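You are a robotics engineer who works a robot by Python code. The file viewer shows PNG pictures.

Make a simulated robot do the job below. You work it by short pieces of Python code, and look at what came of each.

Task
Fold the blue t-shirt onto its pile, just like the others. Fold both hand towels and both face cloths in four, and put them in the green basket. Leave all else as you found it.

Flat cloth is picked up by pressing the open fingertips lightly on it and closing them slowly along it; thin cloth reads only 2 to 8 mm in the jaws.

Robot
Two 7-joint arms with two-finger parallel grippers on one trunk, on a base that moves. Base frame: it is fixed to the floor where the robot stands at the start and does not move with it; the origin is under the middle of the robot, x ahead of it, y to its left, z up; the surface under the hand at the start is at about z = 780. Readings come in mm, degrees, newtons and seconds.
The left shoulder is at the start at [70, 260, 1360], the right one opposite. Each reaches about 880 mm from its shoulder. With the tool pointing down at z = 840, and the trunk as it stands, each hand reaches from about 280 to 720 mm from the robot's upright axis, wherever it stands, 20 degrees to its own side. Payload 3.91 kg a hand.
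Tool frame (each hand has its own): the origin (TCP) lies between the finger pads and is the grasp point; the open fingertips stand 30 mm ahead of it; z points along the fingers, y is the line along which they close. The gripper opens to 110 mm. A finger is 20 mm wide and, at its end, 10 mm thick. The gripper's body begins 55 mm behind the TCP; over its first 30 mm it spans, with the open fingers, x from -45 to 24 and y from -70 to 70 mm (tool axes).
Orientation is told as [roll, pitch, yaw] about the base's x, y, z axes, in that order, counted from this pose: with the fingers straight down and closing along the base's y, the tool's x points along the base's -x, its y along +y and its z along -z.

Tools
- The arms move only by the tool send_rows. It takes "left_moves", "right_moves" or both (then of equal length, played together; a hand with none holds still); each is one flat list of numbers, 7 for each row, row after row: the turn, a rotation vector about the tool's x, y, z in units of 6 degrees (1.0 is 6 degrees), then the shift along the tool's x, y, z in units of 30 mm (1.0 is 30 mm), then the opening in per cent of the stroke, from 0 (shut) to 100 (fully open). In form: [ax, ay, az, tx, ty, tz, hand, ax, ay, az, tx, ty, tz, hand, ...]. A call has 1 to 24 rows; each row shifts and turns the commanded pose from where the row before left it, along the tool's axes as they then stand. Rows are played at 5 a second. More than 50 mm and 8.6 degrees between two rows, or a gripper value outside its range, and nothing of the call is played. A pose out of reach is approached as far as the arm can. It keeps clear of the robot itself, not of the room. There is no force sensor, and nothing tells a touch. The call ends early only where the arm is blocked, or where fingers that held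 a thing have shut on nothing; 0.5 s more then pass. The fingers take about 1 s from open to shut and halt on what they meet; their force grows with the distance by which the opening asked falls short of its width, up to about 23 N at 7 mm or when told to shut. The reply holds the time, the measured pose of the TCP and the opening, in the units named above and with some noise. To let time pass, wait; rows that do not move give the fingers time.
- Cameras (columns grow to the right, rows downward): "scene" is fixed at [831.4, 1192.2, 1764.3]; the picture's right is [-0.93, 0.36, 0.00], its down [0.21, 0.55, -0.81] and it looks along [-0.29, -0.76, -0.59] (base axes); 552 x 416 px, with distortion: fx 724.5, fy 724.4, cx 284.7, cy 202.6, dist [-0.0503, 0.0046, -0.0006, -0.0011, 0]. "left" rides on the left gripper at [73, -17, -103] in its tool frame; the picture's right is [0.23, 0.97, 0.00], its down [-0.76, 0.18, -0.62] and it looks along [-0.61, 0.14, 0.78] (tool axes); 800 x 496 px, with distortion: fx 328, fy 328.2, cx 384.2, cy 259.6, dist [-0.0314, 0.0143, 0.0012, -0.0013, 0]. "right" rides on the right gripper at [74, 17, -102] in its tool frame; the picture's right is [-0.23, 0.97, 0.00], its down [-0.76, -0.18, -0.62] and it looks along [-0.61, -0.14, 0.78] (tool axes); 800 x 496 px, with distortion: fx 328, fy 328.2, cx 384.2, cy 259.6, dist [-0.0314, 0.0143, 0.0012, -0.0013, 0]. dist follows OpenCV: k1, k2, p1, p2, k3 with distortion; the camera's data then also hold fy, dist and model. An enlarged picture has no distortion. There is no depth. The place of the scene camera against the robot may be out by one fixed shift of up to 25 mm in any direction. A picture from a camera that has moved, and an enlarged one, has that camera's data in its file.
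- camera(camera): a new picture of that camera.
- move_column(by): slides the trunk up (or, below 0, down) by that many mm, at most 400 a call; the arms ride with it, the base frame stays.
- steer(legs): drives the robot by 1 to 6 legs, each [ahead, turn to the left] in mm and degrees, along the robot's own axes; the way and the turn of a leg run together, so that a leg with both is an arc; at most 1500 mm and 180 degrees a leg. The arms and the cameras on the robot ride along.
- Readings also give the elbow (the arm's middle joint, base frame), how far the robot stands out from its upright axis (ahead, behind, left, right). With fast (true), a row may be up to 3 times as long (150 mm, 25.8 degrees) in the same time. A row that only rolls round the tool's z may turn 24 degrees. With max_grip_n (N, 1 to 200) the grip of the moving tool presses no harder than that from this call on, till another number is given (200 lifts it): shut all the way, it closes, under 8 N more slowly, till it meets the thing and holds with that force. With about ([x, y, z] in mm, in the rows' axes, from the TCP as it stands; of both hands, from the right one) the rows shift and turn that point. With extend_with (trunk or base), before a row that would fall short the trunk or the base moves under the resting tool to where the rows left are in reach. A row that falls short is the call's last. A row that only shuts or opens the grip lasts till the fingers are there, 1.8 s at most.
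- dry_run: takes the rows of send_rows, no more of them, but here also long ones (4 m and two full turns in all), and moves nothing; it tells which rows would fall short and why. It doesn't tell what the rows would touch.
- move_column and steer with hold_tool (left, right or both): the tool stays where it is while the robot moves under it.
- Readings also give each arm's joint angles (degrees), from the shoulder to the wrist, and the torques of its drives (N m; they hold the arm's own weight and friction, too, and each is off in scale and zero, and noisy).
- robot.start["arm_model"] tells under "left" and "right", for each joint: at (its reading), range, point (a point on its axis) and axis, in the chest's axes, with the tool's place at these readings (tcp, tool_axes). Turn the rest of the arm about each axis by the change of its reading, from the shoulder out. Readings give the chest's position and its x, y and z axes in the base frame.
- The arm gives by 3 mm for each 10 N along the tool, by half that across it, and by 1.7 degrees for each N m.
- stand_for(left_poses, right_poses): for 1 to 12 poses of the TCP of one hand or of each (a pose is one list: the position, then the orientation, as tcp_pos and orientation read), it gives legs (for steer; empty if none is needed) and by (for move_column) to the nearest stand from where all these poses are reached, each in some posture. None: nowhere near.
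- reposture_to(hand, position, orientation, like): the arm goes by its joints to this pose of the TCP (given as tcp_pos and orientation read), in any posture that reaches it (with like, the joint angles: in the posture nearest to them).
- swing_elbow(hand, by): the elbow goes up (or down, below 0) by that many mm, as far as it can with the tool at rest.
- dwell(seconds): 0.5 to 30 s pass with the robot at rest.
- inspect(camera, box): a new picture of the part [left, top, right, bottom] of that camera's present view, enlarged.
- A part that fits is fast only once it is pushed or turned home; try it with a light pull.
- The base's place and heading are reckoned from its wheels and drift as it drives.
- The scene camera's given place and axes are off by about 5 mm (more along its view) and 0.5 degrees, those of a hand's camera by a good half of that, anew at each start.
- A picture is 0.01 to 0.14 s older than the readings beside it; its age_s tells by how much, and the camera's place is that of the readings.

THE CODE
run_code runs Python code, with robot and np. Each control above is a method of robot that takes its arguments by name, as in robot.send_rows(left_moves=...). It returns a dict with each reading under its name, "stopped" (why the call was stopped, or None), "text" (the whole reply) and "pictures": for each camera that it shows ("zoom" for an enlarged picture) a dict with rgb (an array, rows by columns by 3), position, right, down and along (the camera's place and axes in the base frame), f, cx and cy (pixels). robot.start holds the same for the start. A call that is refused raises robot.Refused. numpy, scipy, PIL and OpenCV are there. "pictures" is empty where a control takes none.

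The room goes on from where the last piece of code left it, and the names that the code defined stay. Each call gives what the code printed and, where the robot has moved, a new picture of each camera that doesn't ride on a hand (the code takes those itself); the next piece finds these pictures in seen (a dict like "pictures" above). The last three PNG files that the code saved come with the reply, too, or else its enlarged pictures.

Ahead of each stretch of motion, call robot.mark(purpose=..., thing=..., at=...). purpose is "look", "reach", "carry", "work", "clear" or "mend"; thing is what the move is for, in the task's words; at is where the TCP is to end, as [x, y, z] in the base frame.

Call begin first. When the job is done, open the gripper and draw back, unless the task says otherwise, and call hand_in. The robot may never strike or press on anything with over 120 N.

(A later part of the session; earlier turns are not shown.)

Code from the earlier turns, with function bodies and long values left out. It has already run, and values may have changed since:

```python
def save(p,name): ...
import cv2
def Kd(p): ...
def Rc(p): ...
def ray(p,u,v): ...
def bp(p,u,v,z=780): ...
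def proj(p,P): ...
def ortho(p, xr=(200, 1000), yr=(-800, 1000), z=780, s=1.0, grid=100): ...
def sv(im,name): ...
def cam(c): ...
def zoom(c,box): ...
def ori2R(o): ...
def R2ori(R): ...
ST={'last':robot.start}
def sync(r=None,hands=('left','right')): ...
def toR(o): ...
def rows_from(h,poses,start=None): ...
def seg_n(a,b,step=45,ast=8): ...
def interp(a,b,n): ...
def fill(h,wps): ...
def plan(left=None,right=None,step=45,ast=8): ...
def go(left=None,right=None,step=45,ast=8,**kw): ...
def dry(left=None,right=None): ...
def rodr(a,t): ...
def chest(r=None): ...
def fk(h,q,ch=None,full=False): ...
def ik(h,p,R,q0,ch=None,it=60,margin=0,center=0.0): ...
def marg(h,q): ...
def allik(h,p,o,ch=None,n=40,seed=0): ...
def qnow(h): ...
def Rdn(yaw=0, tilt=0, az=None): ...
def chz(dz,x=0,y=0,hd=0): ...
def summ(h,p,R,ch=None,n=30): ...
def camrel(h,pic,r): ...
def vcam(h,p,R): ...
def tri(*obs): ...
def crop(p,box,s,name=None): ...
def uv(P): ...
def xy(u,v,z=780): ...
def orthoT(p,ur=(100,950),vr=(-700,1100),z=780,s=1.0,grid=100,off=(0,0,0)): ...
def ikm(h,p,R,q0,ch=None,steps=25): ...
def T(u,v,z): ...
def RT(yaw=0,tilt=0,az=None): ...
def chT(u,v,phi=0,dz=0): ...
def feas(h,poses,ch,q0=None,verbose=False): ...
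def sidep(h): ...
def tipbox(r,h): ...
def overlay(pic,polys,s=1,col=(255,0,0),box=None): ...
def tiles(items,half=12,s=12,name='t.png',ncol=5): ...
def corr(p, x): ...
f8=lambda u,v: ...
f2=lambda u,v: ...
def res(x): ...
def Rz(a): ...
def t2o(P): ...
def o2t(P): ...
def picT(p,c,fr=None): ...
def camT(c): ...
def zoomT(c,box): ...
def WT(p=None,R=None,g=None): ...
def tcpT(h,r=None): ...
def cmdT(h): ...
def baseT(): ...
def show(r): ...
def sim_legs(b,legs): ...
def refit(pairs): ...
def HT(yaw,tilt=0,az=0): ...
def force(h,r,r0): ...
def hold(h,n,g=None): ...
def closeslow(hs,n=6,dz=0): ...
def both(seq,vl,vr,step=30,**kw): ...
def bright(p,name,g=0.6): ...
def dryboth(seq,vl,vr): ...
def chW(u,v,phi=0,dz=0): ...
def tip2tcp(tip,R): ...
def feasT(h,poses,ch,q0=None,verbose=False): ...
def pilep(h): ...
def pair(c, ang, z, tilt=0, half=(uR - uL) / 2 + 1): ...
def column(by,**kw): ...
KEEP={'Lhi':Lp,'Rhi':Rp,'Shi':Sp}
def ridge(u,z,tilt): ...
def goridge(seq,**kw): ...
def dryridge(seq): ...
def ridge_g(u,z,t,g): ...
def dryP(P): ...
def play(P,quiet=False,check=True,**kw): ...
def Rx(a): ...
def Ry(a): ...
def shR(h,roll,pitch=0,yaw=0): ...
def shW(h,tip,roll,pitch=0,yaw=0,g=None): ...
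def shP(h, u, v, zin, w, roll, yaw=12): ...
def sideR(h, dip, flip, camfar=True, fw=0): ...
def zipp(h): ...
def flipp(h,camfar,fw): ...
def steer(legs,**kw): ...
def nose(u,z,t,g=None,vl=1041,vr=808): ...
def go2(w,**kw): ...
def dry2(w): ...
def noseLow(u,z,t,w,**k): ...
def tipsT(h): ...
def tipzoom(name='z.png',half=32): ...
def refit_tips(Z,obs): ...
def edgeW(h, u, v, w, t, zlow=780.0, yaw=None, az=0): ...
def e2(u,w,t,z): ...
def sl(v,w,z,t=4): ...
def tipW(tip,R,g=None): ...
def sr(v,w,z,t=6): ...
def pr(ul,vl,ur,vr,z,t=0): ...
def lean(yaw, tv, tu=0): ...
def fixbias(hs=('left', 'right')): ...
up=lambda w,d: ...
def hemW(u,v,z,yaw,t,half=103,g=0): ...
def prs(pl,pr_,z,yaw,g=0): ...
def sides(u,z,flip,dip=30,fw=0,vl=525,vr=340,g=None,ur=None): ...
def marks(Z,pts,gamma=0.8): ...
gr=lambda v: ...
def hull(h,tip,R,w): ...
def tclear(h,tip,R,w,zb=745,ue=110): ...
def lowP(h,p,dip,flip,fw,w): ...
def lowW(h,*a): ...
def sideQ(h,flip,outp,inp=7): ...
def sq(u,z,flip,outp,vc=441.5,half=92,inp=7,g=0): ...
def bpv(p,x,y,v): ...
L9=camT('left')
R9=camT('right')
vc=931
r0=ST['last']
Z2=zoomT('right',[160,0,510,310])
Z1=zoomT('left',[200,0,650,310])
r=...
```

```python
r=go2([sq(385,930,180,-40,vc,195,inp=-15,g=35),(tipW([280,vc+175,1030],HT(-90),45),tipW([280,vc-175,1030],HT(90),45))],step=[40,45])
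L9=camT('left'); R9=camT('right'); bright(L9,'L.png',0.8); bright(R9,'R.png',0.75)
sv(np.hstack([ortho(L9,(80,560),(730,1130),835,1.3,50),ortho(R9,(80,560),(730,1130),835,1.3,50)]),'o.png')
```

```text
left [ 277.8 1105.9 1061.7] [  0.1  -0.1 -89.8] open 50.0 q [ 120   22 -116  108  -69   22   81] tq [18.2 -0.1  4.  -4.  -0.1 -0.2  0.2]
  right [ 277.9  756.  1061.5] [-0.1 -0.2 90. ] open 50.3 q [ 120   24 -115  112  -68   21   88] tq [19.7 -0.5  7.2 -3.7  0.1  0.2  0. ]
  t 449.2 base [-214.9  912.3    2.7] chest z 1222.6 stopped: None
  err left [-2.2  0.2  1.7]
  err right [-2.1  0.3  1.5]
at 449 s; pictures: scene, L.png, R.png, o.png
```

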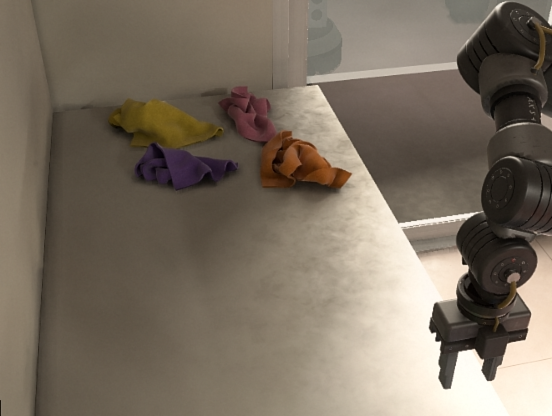

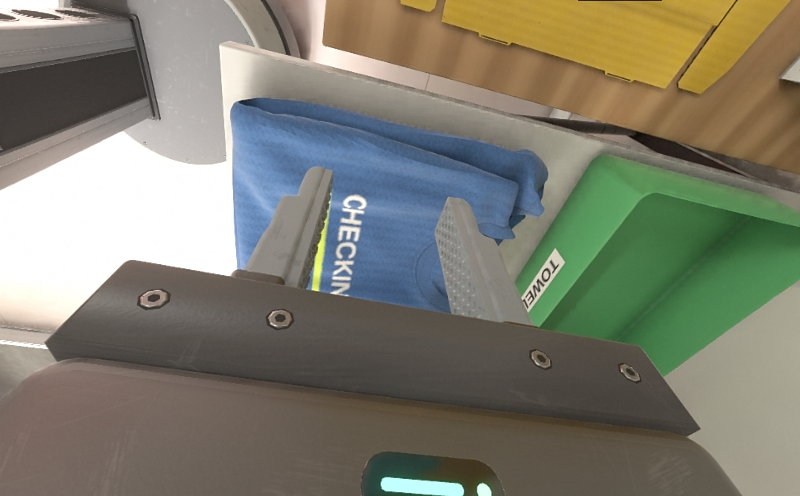

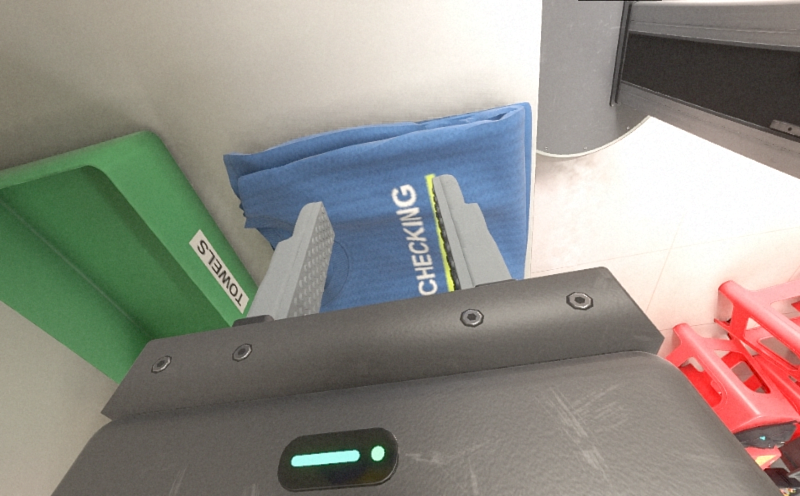

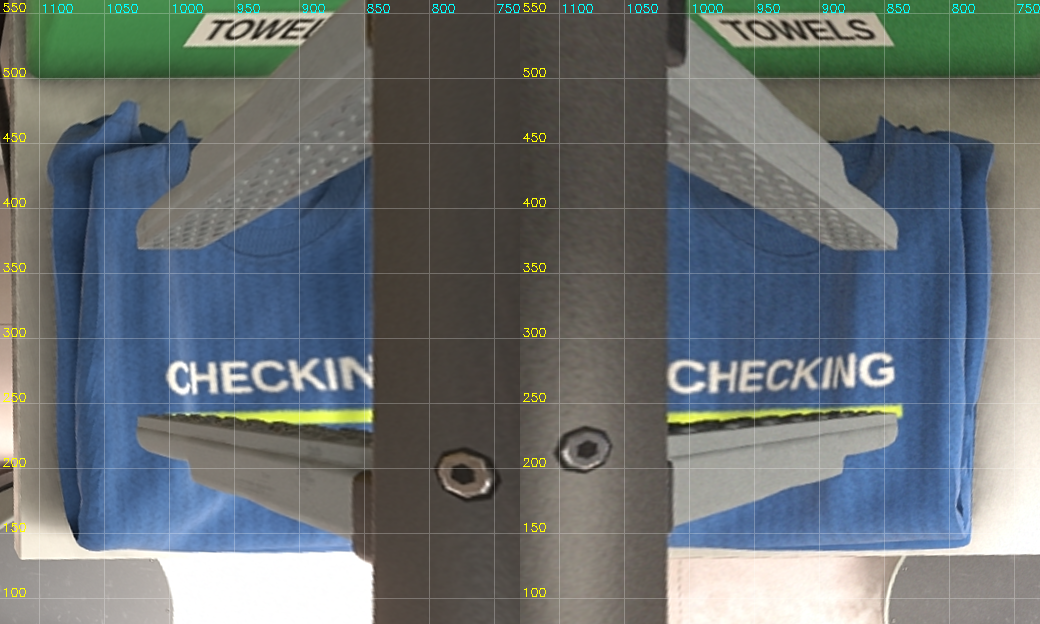

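```python
Z1=zoomT('left',[210,70,570,295]); Z2=zoomT('right',[200,80,560,305]); bright(Z1,'ZL.png',0.7); bright(Z2,'ZR.png',0.7)
KEEP['Ldone']=L9;KEEP['Rdone']=R9
```

```text
at 449 s; pictures: ZL.png, ZR.png
```

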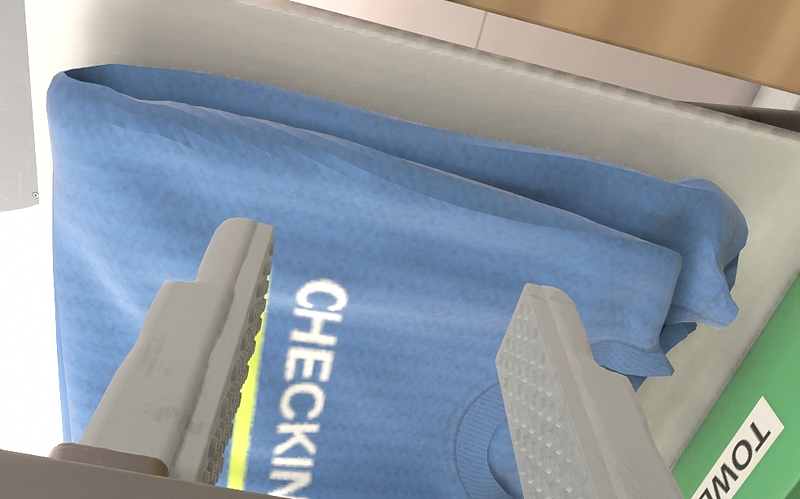

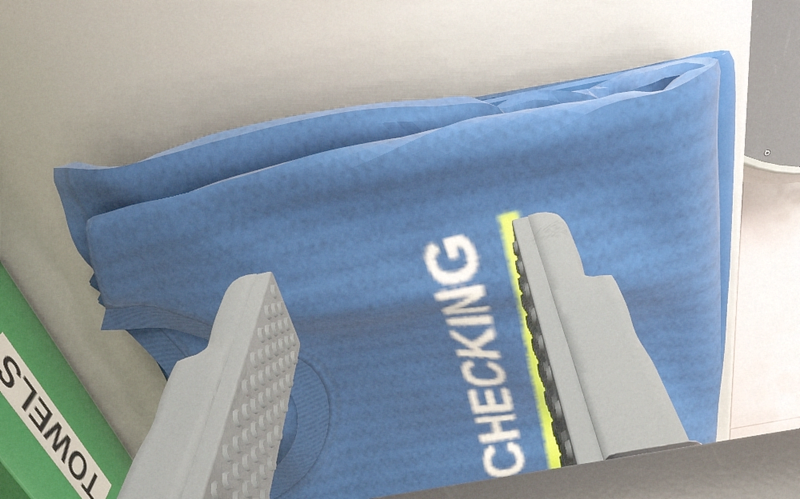

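```python
print('C',tri((Z1,320,297),(Z2,506,460)),'H',tri((Z1,312,333),(Z2,497,425)))
print('L top edge',[bp(Z1,x,y,840).round() for x,y in ((50,95),(300,125),(500,180),(680,255),(672,375))])
print('L hem edge',[bp(Z1,x,y,822).round() for x,y in ((110,65),(400,123),(700,178),(748,235),(738,320))])
print('R top edge',[bp(Z2,x,y,840).round() for x,y in ((718,65),(450,130),(250,178),(88,220),(102,328))])
print('R hem edge',[bp(Z2,x,y,822).round() for x,y in ((480,98),(300,110),(160,150),(54,170))])
Z3=zoomT('scene',[95,70,365,205]); bright(Z3,'ZS.png',0.7)
Z4=zoomT('scene',[240,115,365,205]); bright(Z4,'ZS2.png',0.7)
```

```text
C (array([268.2, 995.4, 842.6]), [0.3, 0.3]) H (array([268.8, 970.2, 837.2]), [0.4, 0.4])
L top edge [array([ 140., 1062.,  840.]), array([ 245., 1075.,  840.]), array([ 338., 1072.,  840.]), array([ 435., 1058.,  840.]), array([465., 992., 840.])]
L hem edge [array([ 159., 1075.,  822.]), array([ 289., 1081.,  822.]), array([ 435., 1090.,  822.]), array([ 473., 1070.,  822.]), array([ 494., 1024.,  822.])]
R top edge [array([147., 788., 840.]), array([263., 789., 840.]), array([359., 789., 840.]), array([443., 791., 840.]), array([467., 850., 840.])]
R hem edge [array([247., 784., 822.]), array([330., 770., 822.]), array([401., 773., 822.]), array([456., 770., 822.])]
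at 449 s; pictures: ZS.png, ZS2.png
```

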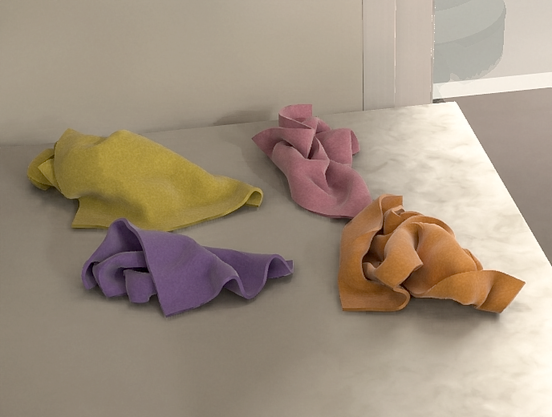

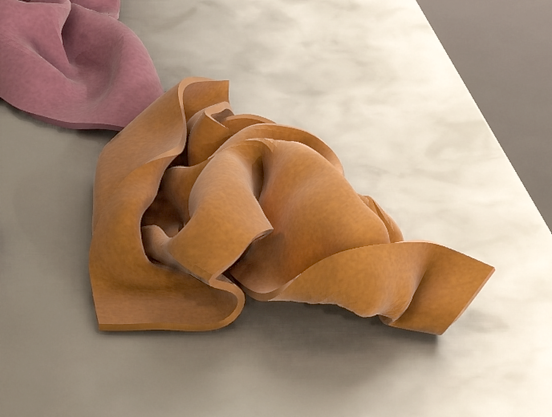

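```python
fixbias()
def pat(vl,vr,z,g=100): return tipW([388,vl+10,z],HT(-90),g),tipW([380,vr-10,z],HT(90),g)
robot.mark(purpose='work',thing='blue t-shirt: square its sides on the pile',at=t2o([388,1080,836]).tolist())
r=go2([pat(1106,752,875),pat(1102,756,806),pat(1070,786,806)],step=[40,25,8])
Z1=zoomT('left',[150,20,650,330]); Z2=zoomT('right',[130,20,630,330]); bright(Z1,'ZL.png',0.7); bright(Z2,'ZR.png',0.7)
```

```text
left [ 388.1 1080.   835.8] [ -0.1   0.3 -90.1] open 109.5 q [  91    6 -124   64  -59   15   59] tq [22.9 -2.4  3.4 -3.   0.5  0.1  0.1]
  right [379.6 774.6 835.6] [ 0.1  0.1 89.9] open 109.8 q [  93   11 -127   75  -56   12   69] tq [25.4 -1.5  7.4 -2.3  0.9  0.1 -0.1]
  t 452.1 base [-214.9  912.3    2.7] chest z 1220.7 stopped: None
at 452 s; pictures: scene, ZL.png, ZR.png
```

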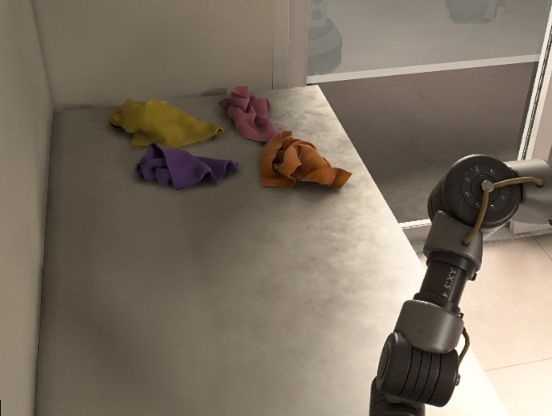

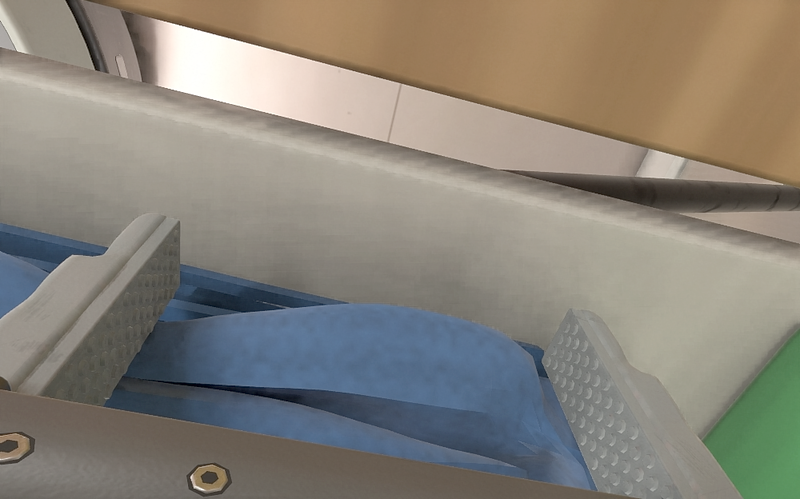

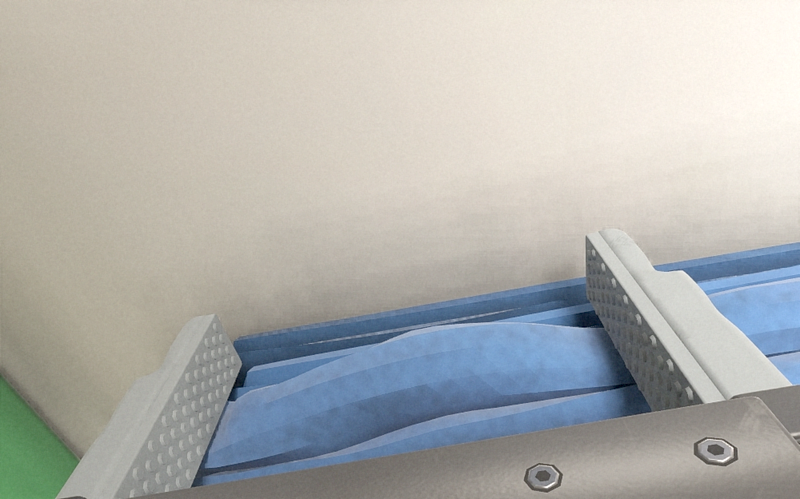

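```python
def pat2(du,vl,vr,z,g=100): return tipW([388+du,vl+10,z],HT(-90),g),tipW([380+du,vr-10,z],HT(90),g)
r=go2([pat2(0,1094,762,806),pat2(-52,1094,762,806),pat2(-52,1071,785,806),pat2(-52,1098,758,810)],step=[14,26,8,14],quiet=True)
robot.mark(purpose='clear',thing='blue t-shirt',at=t2o([280,1106,1040]).tolist())
r=go2([pat2(-56,1100,756,880,80),(tipW([280,1106,1000],HT(-90),60),tipW([280,756,1000],HT(90),60))],step=[35,45])
L9=camT('left'); R9=camT('right')
Z1=zoomT('left',[190,50,600,305]); Z2=zoomT('right',[180,60,590,315]); bright(Z1,'ZL.png',0.7); bright(Z2,'ZR.png',0.7)
sv(np.hstack([ortho(L9,(80,560),(900,1130),828,1.3,50),ortho(R9,(80,560),(730,960),828,1.3,50)]),'o.png')
```

```text
left [ 279.6 1105.3 1029.7] [  0.2   0.1 -90.3] open 65.6 q [ 114   22 -113  107  -71   17   80] tq [19.3 -0.9  4.  -3.3 -0.1 -0.2  0.2]
  right [ 279.5  755.7 1029.7] [-0.2  0.  90. ] open 66.3 q [ 117   24 -116  112  -67   17   89] tq [20.4 -0.8  7.2 -3.1  0.1  0.2 -0. ]
  t 456.9 base [-215.   912.3    2.7] chest z 1221.2 stopped: None
at 457 s; pictures: scene, ZL.png, ZR.png, o.png
```

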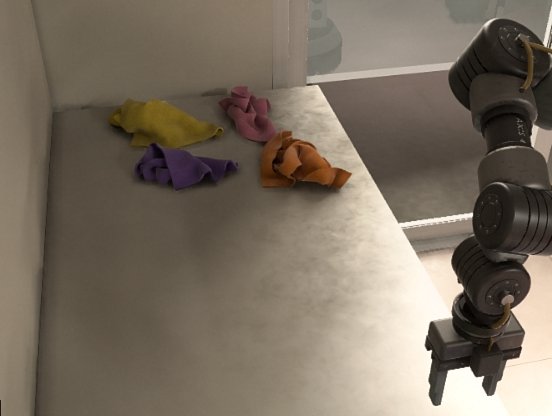

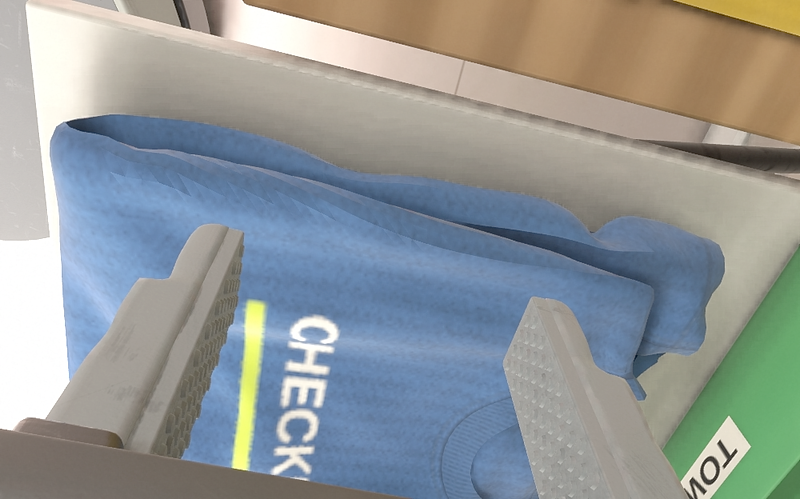

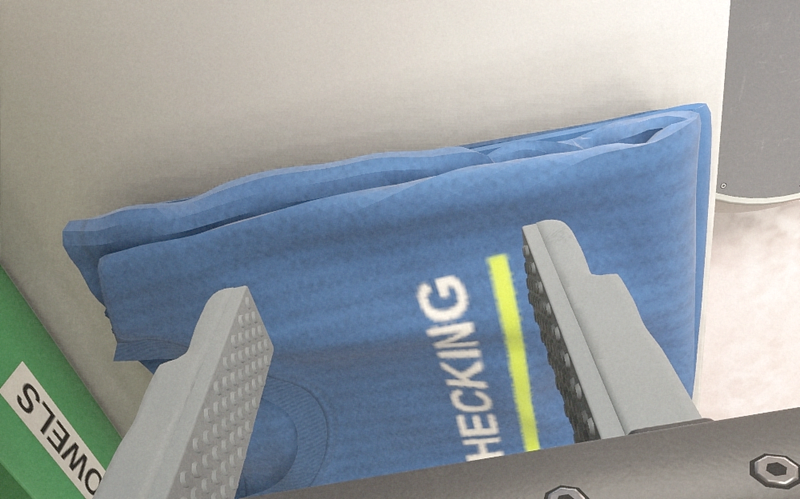

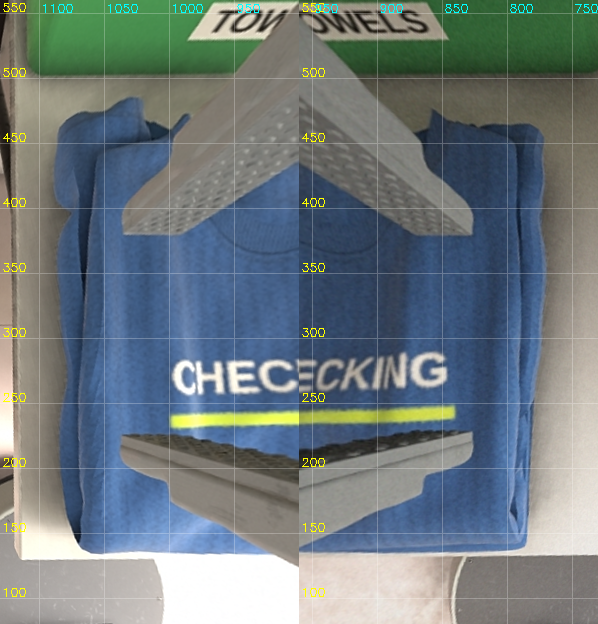

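```python
Sp=camT('scene'); KEEP['Scl']=Sp
Za=zoomT('scene',[250,122,360,200]); Zb=zoomT('scene',[128,130,245,200]); Zc=zoomT('scene',[100,88,230,160]); Zd=zoomT('scene',[205,78,295,150])
KEEP.update(Zor=Za,Zpu=Zb,Zye=Zc,Zpi=Zd)
def up2(Z,g=0.7,s=1.45): return cv2.resize((255*(np.asarray(Z['rgb'])/255.)**g).astype('uint8'),None,fx=s,fy=s,interpolation=cv2.INTER_CUBIC)
def vst(ims):
    W=max(i.shape[1] for i in ims);return np.vstack([np.pad(i,((0,0),(0,W-i.shape[1]),(0,0))) for i in ims])
def hst(ims):
    H=max(i.shape[0] for i in ims);return np.hstack([np.pad(i,((0,H-i.shape[0]),(0,0),(0,0))) for i in ims])
sv(vst([hst([up2(Za,s=1),up2(Zb,s=1)]),hst([up2(Zc,s=1),up2(Zd,s=1)])]),'z.png')
sv(ortho(zoomT('scene',[95,70,365,205]),(100,800),(-620,20),790,1.2,100),'o.png')
qL=ST['last']['left_joint angles'];qR=ST['last']['right_joint angles']
for bu,bv in ((40,420),(40,480),(70,450)):
  for dz in (-140,-60):
    ch=chW(bu,bv,0,dz)
    print(bu,bv,dz,'L',[feasT('left',[(tip2tcp([u,v,800],HT(-60,t,20)),HT(-60,t,20))],ch,q0=qL)[0] for u,v,t in ((683,830,0),(683,990,0),(683,990,20),(760,900,20))],
      'R',[feasT('right',[(tip2tcp([u,v,785],HT(60,t,-55)),HT(60,t,-55))],ch,q0=qR)[0] for u,v,t in ((385,-90,0),(450,-150,0),(300,-330,0),(440,-330,0),(440,-330,20),(620,-330,25))])
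```

```text
40 420 -140 L [22, 26, 34, 33] R [22, 23, 29, 25, 37, 29]
40 420 -60 L [20, -86, 41, 14] R [33, 32, 42, 27, 47, -3]
40 480 -140 L [22, 8, 33, 31] R [23, 24, 27, 3, 39, -12]
40 480 -60 L [26, 23, 39, 27] R [34, 33, 38, -45, 45, -77]
70 450 -140 L [23, 21, 33, 32] R [23, 23, 32, 25, 40, 31]
70 450 -60 L [26, 3, 40, 38] R [35, 33, 45, 23, 50, -2]
at 457 s; pictures: z.png, o.png
```

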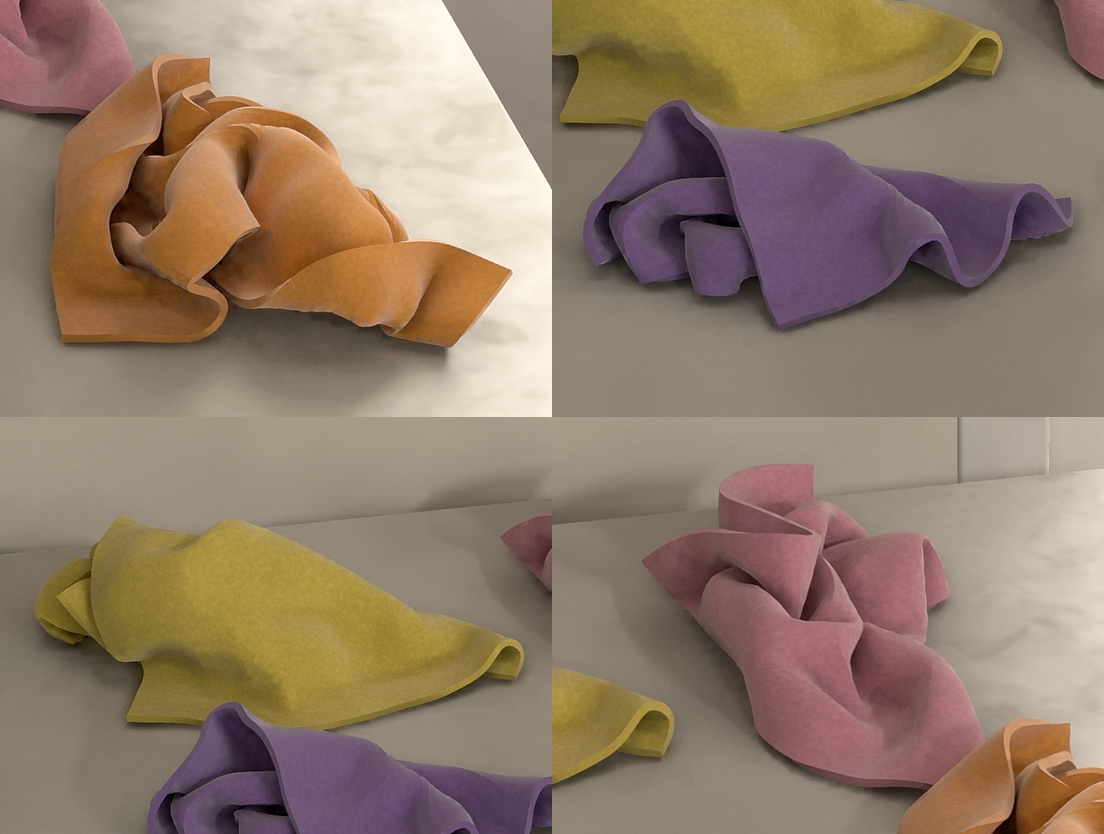

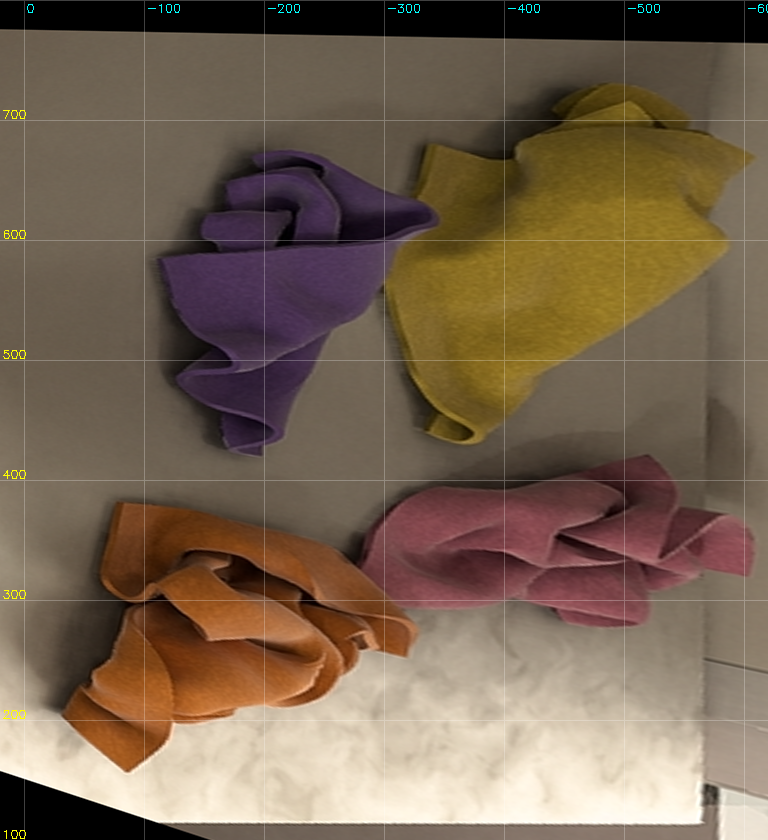

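```python
from scipy.optimize import fsolve
b=baseT()
f=lambda x: sim_legs(b,[[0,x[0]],[x[1],0],[200,-(b[2]+x[0])]])[:2]-np.array([40,430])
x=fsolve(f,[-75,380]);legs=[[0,float(x[0])],[float(x[1]),0],[200,float(-(b[2]+x[0]))]];print(legs)
robot.mark(purpose='reach',thing='orange hand towel',at=t2o([535,255,1030]).tolist())
r=steer(legs)
Sp=camT('scene'); Z=tipzoom()
L9=camT('left'); R9=camT('right'); bright(L9,'L.png',0.8); bright(R9,'R.png',0.75)
```

```text
[[0, -76.68448246961647], [385.0804670631803, 0], [200, 73.99881869028604]]
  left [ 522.8  605.8 1030.3] [  0.1   0.1 -92.9] open 65.6 q [ 114   23 -113  107  -71   17   80] tq [18.6 -0.8  4.  -3.6 -0.1 -0.3  0.2]
  right [ 506.2  256.1 1030.5] [ 0.   0.1 87.4] open 66.3 q [ 117   24 -116  112  -67   17   89] tq [20.3 -0.8  7.  -3.   0.2  0.1  0. ]
  t 466.1 base [ 21.7 436.3   0.4] chest z 1221.2 stopped: None
left [[[128.0, 239.0], [140.0, 306.0], [94.0, 312.0], [84.0, 245.0]], [[420.0, 201.0], [435.0, 267.0], [480.0, 261.0], [463.0, 195.0]]]
right [[[402.0, 257.0], [392.0, 216.0], [427.0, 212.0], [438.0, 254.0]], [[165.0, 283.0], [158.0, 241.0], [122.0, 245.0], [129.0, 287.0]]]
at 466 s; pictures: scene, z.png, L.png, R.png
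```

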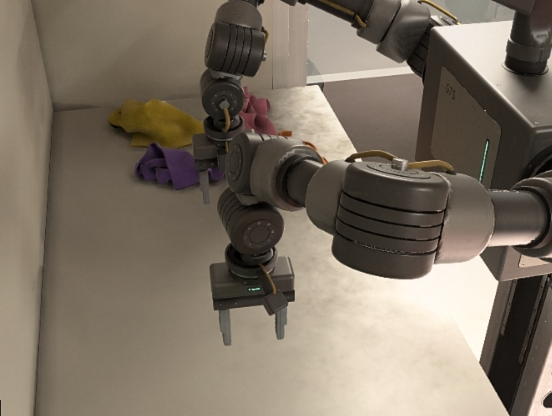

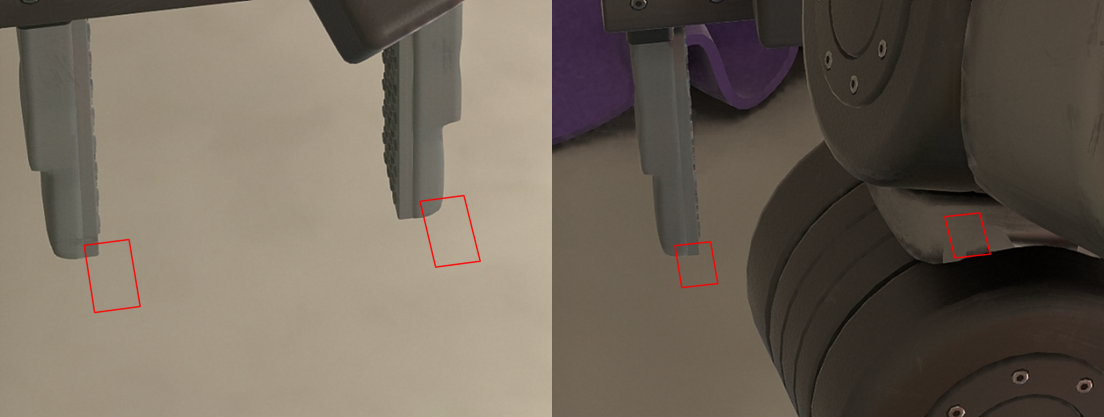

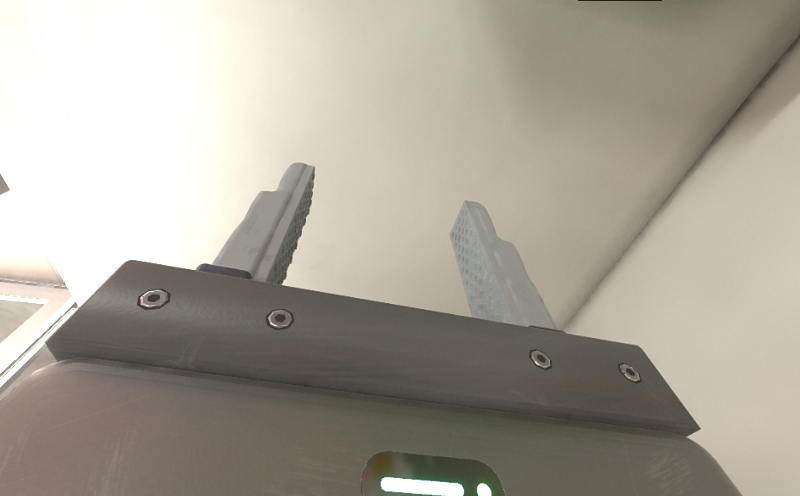

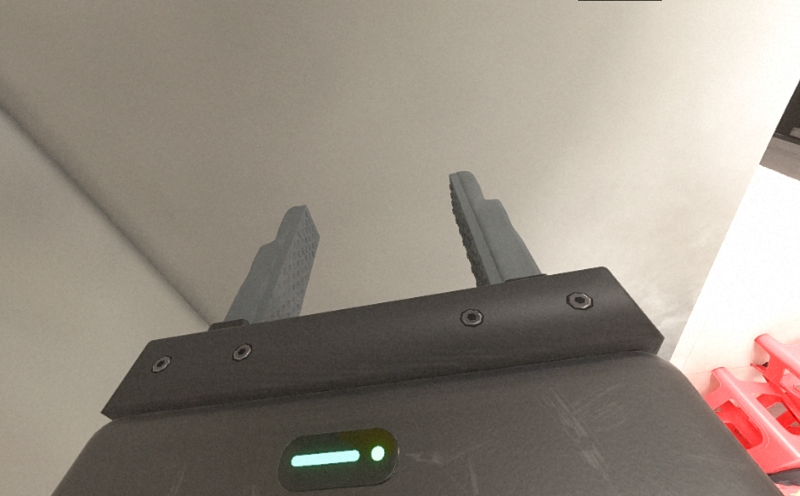

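```python
refit_tips(Z,[('left',0,1,(99,255)),('left',1,1,(398,218)),('right',1,0,(147,254))])
R9=camT('right'); print('edge',[bp(R9,x,y,780).round() for x,y in ((800,78),(735,225),(672,358))],'wall',[bp(R9,x,y,780).round() for x,y in ((0,105),(205,320))])
Za=KEEP['Zor']
print('O1',bp(Za,62,340,781).round(),'edge a',bp(Za,180,338,781).round(),'edge b',bp(Za,52,270,786).round(),bp(Za,58,170,790).round())
Rh=KEEP['Rhi']; bright(Rh,'R.png',0.8)
print(proj(Rh,np.array([[382,-80,785.]])))
```

```text
frame {'th': np.float64(-8.378952925995904), 'off': array([ 7.2, -3.3,  0. ])} res [array([-0.7,  0.7]), array([0.7, 0.4]), array([ 0. , -1.1])] base [ 25.8 424.1  -0. ]
edge [array([112., 334., 780.]), array([106., 510., 780.]), array([109., 816., 780.])] wall [array([880., 137., 780.]), array([879., 478., 780.])]
O1 [379. -91. 781.] edge a [324. -79. 781.] edge b [ 373. -144.  786.] [ 353. -227.  790.]
[[682.9 141.6]]
at 466 s; pictures: R.png
```

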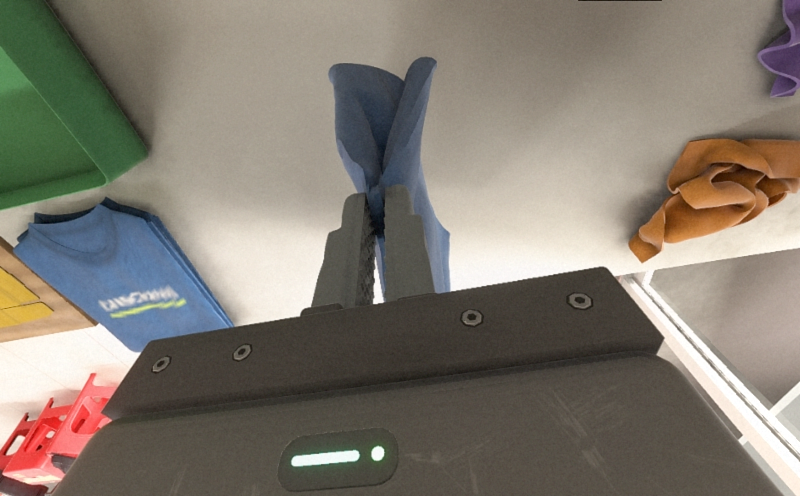

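```python
fixbias()
robot.mark(purpose='reach',thing='orange hand towel corner',at=t2o([361,-104,812]).tolist())
Rp_=HT(125,4,-145)
wr=[tipW([420,40,960],HT(108),50),tipW([362,-103,862],Rp_,48)]
dry(right=wr+[edgeW('right',382,-89,52,4,779.5,yaw=125,az=-145)])
r=go(right=wr,step=[48,40])
R9=camT('right'); bright(R9,'R.png',0.75)
Sp=camT('scene')
sv(ortho(R9,(250,450),(-200,0),784,3,25),'o.png')
```

```text
every row is in reach
  left [ 528.7  590.8 1029.7] [  0.1   0.1 -93.3] open 65.6 q [ 114   23 -113  107  -71   17   80] tq [19.2 -0.2  4.3 -3.2 -0.1 -0.2  0.2]
  right [ 364.9 -101.9  891.4] [  4.1  -0.1 124.8] open 52.4 q [ 109   78 -129  116  -74   -5    1] tq [10.1 -6.5  7.  -0.2  0.   0.2  0.1]
  t 469.2 base [ 25.7 424.1  -0. ] chest z 1223.3 stopped: None
at 469 s; pictures: scene, R.png, o.png
```

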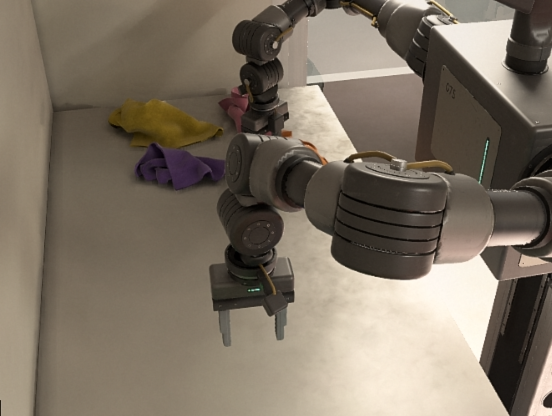

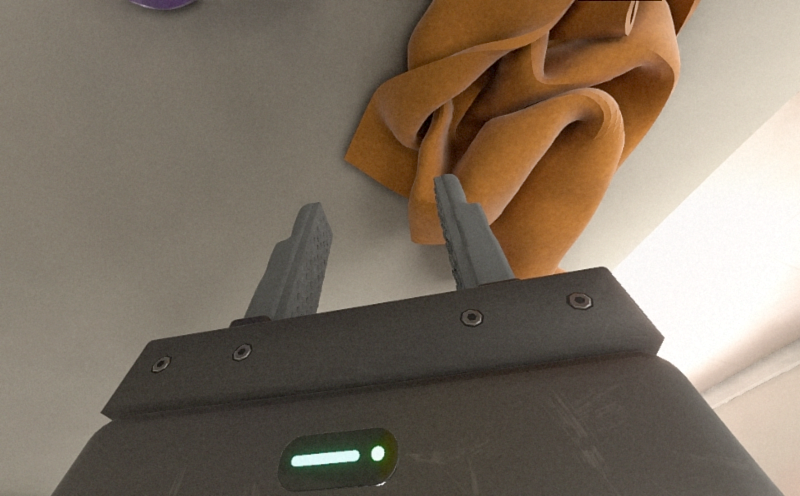

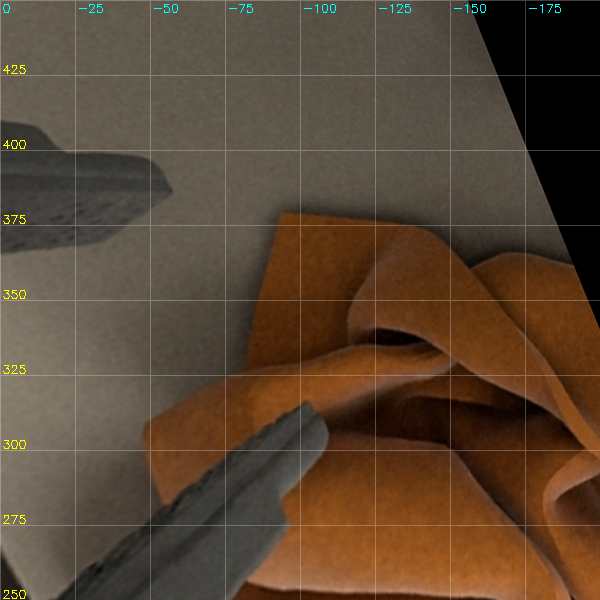

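```python
az=-150; yw=120
r0=ST['last']
r=go(right=[edgeW('right',383,-91,32,4,830,yaw=yw,az=az),edgeW('right',383,-91,32,4,790,yaw=yw,az=az),edgeW('right',383,-91,54,4,788,yaw=yw,az=az),edgeW('right',383,-91,54,4,779.3,yaw=yw,az=az)],step=[25,18,5,5])
print(force('right',r,r0))
Z2=zoomT('right',[250,90,570,310]); bright(Z2,'ZR0.png',0.7)
r=closeslow(('right',),7)
Z2=zoomT('right',[250,90,570,310]); bright(Z2,'ZR.png',0.7)
```

```text
left [ 528.2  591.  1030. ] [  0.1   0.1 -93.3] open 65.6 q [ 114   23 -112  107  -71   17   80] tq [18.8 -0.7  4.2 -3.4 -0.1 -0.3  0.2]
  right [ 362.4 -103.2  813.3] [  4.2   0.2 120.1] open 54.4 q [  90   75 -123  108  -63  -10    1] tq [ 9.2 -0.6  5.2  0.6  0.6  0.2  0.1]
  t 471.5 base [ 25.7 424.1  -0. ] chest z 1221.9 stopped: None
[-8.7 -3.   8.7]
  left [ 527.8  591.3 1030.1] [  0.1   0.1 -93.3] open 65.6 q [ 114   23 -112  107  -71   17   80] tq [19.  -0.6  4.  -3.4 -0.1 -0.2  0.2]
  right [ 361.8 -103.4  814.2] [  4.4   0.1 120.1] open 7.1 q [  90   75 -123  108  -63  -10    1] tq [ 9.7 -0.9  6.3 -0.3  0.7 -0.  -0. ]
  t 479.3 base [ 25.7 424.1  -0. ] chest z 1221.7 stopped: None
at 479 s; pictures: scene, ZR0.png, ZR.png
```

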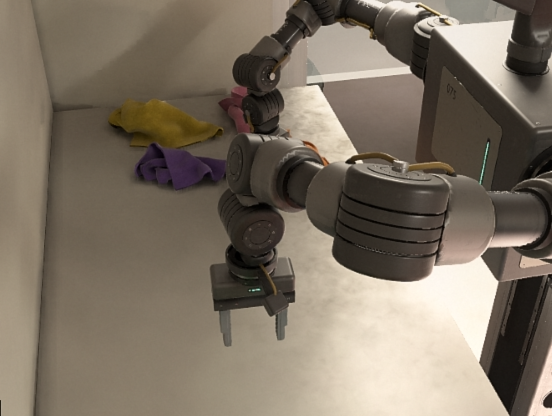

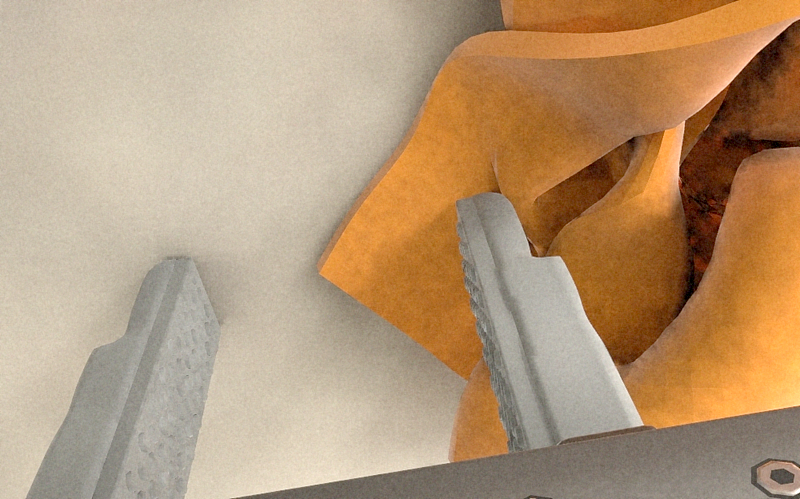

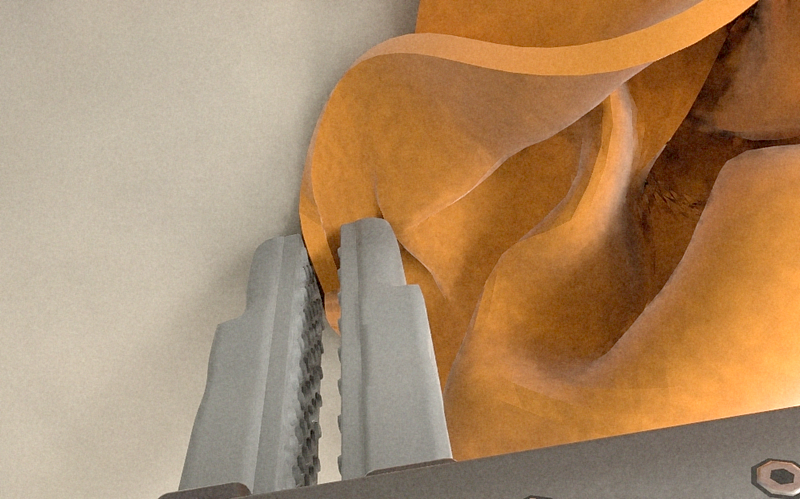

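```python
def closeq(hs,n=8,dz=0.4):
    return closeslow(hs,n,dz)
qR=ST['last']['right_joint angles'];qL=ST['last']['left_joint angles']
print(robot.start['arm_model']['right'].keys() if isinstance(robot.start['arm_model']['right'],dict) else type(robot.start['arm_model']['right']))
for dz in (-60,0,60):
    ch=chW(25.7,424,0,dz)
    print(dz,[[feasT('right',[(tip2tcp([u,300,z],R),R)],ch,q0=qR)[0] for z in (1200,1300,1380)] for u,R in ((500,HT(90)),(560,HT(90)),(500,HT(90,25)),(500,sideQ('right',90,0,60)),(500,sideQ('right',90,0,45)))])
print(np.round(sideQ('right',90,0,90)-HT(90),2).max(),np.round(sideQ('left',90,0,90)-HT(-90),2).max())
```

```text
dict_keys(['at', 'range', 'point', 'axis', 'slides', 'tcp', 'tool_axes'])
-60 [[25, 21, 14], [22, 17, 4], [15, 20, 13], [28, 32, 26], [26, 32, 36]]
0 [[26, 24, 20], [23, 20, 15], [12, 18, 18], [26, 30, 32], [25, 28, 34]]
60 [[26, 25, 24], [24, 23, 20], [12, 14, 19], [26, 27, 32], [27, 26, 29]]
0.0 0.0
at 479 s; pictures: none, as the robot has not moved
```

```python
robot.mark(purpose='carry',thing='orange hand towel: lift to open it out',at=t2o([500,300,1390]).tolist())
r=go(right=[tipW([362,-100,810],HT(120,2,-150),0),tipW([375,-70,960],HT(115))],step=[15,35],quiet=True); print(r['right_opening'])
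column(110)
r=go([tipW([520,640,1080],sideQ('left',90,0,60),70),tipW([500,600,1040],sideQ('left',90,0,25),80)],[tipW([450,120,1280],HT(100)),tipW([500,300,1375],HT(90))],step=[40,35])
L9=camT('left'); bright(L9,'L.png',0.8); R9=camT('right'); bright(R9,'R.png',0.8)
```

```text
2.7
  left [ 500.7  628.7 1052.5] [ -0.1 -65.  -89.7] open 87.7 q [  78   60 -105  106  -18   32   55] tq [15.2  3.   4.6  0.5  1.5  0.2  0.3]
  right [ 499.2  299.7 1406.5] [-0.2  0.2 90. ] open 2.4 q [ 149    8 -122   90  -73   58   72] tq [17.   2.5  5.  -6.2  0.2  0.1  0.1]
  t 488.8 base [ 25.7 424.1  -0. ] chest z 1330.9 stopped: None
at 491 s; pictures: scene, L.png, R.png
```

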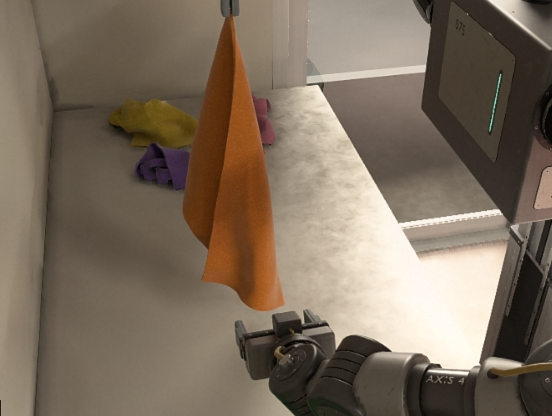

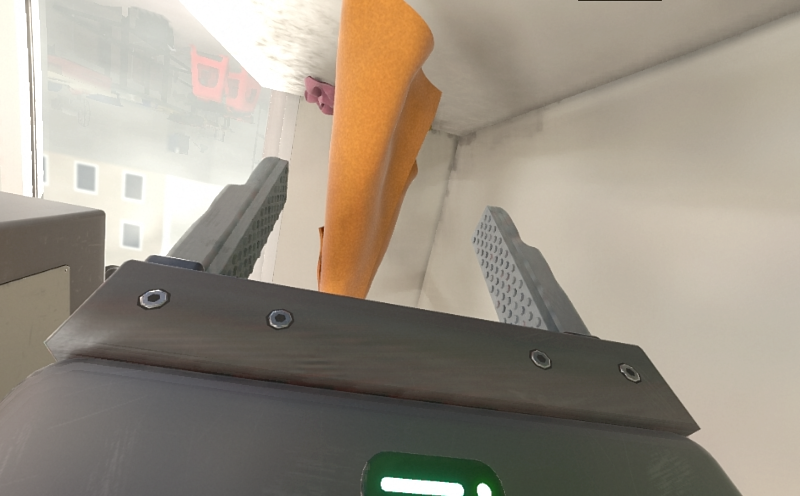

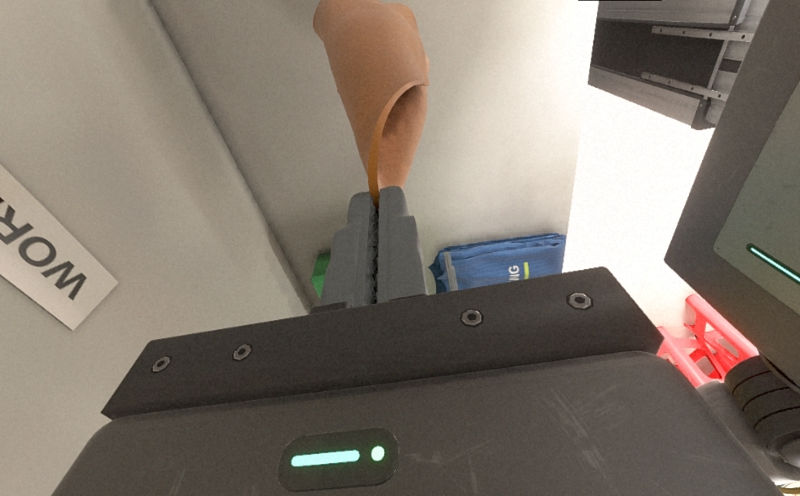

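```python
Zs=zoomT('scene',[120,110,400,321]); Zl=zoomT('left',[200,0,600,300]); Zr=zoomT('right',[260,0,500,210])
sv(hst([up2(Zs,0.8,1.2)]),'ZS.png'); bright(Zl,'ZL.png',0.9); bright(Zr,'ZR.png',0.8)
Sp=camT('scene')
c=tri((Sp,203,281),(L9,441,92));print('long corner',c,np.linalg.norm(c[0]-[500,300,1400]))
```

```text
long corner (array([570.4, 353.8, 915.1]), [5.7, 5.7]) 492.8791739881894
at 496 s; pictures: ZS.png, ZL.png, ZR.png
```

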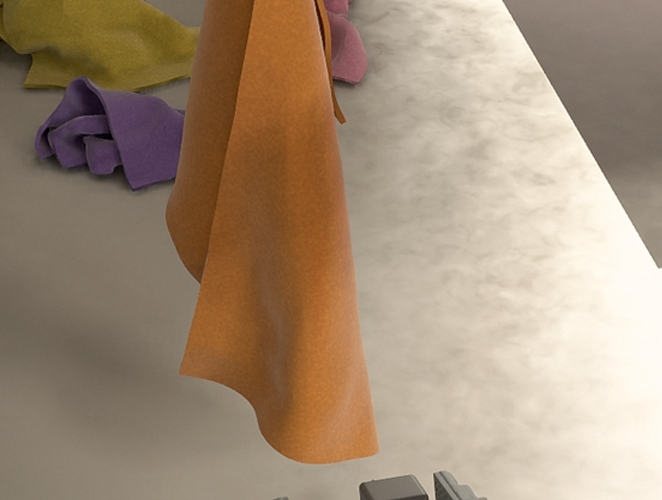

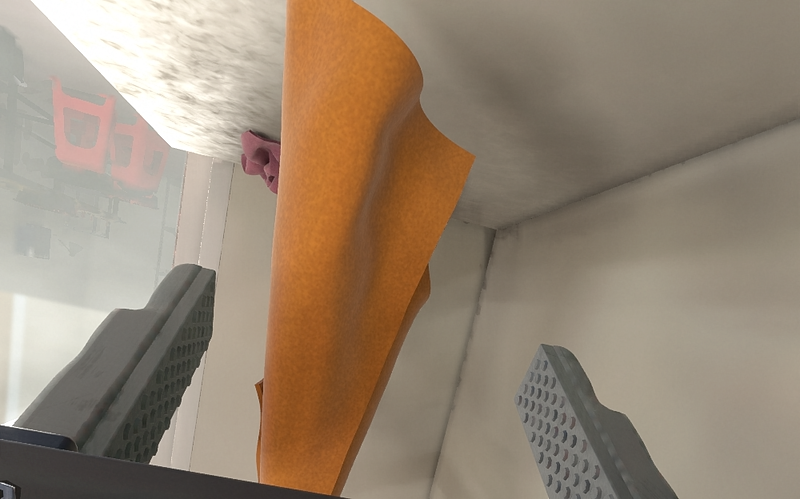

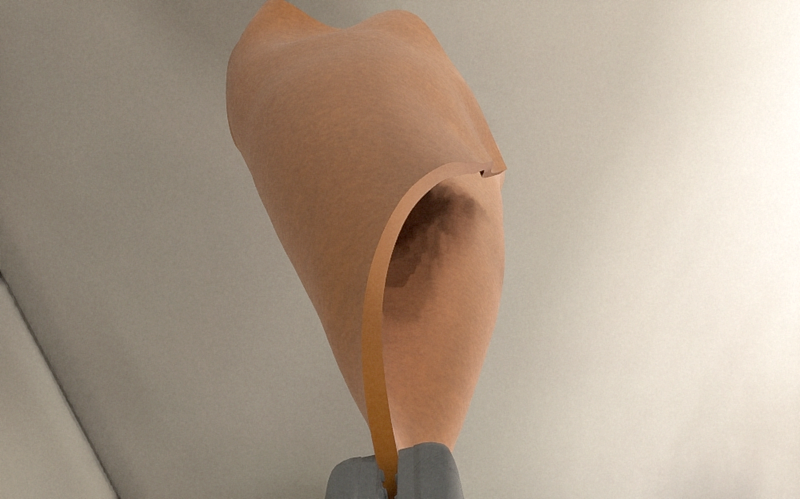

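```python
robot.mark(purpose='reach',thing='orange hand towel: second corner',at=t2o([480,500,945]).tolist())
RLg=sideQ('left',90,0,-5)
r=go([tipW([480,490,950],RLg,75)],[tipW([515,300,1385],HT(170))],step=25,ast=6)
L9=camT('left'); Sp=camT('scene'); bright(L9,'L.png',0.9)
Zs=zoomT('scene',[120,160,400,371]); sv(up2(Zs,0.8,1.2),'ZS.png')
```

```text
left [481.9 521.9 947. ] [-179.8  -85.2   89.7] open 81.6 q [ 46  40 -95  83  12  50  51] tq [14.8  7.2  3.9  2.4  1.4  0.3  0.2]
  right [ 515.   299.8 1416.3] [ -0.    0.1 169.8] open 2.4 q [ 152    5 -131   86  -64   64   -8] tq [16.7  3.2  3.9 -6.7  0.2  0.2 -0.1]
  t 501.4 base [ 25.7 424.1  -0. ] chest z 1331.5 stopped: None
  err left [ 2.1  1.7 -0.4]
at 504 s; pictures: scene, L.png, ZS.png
```

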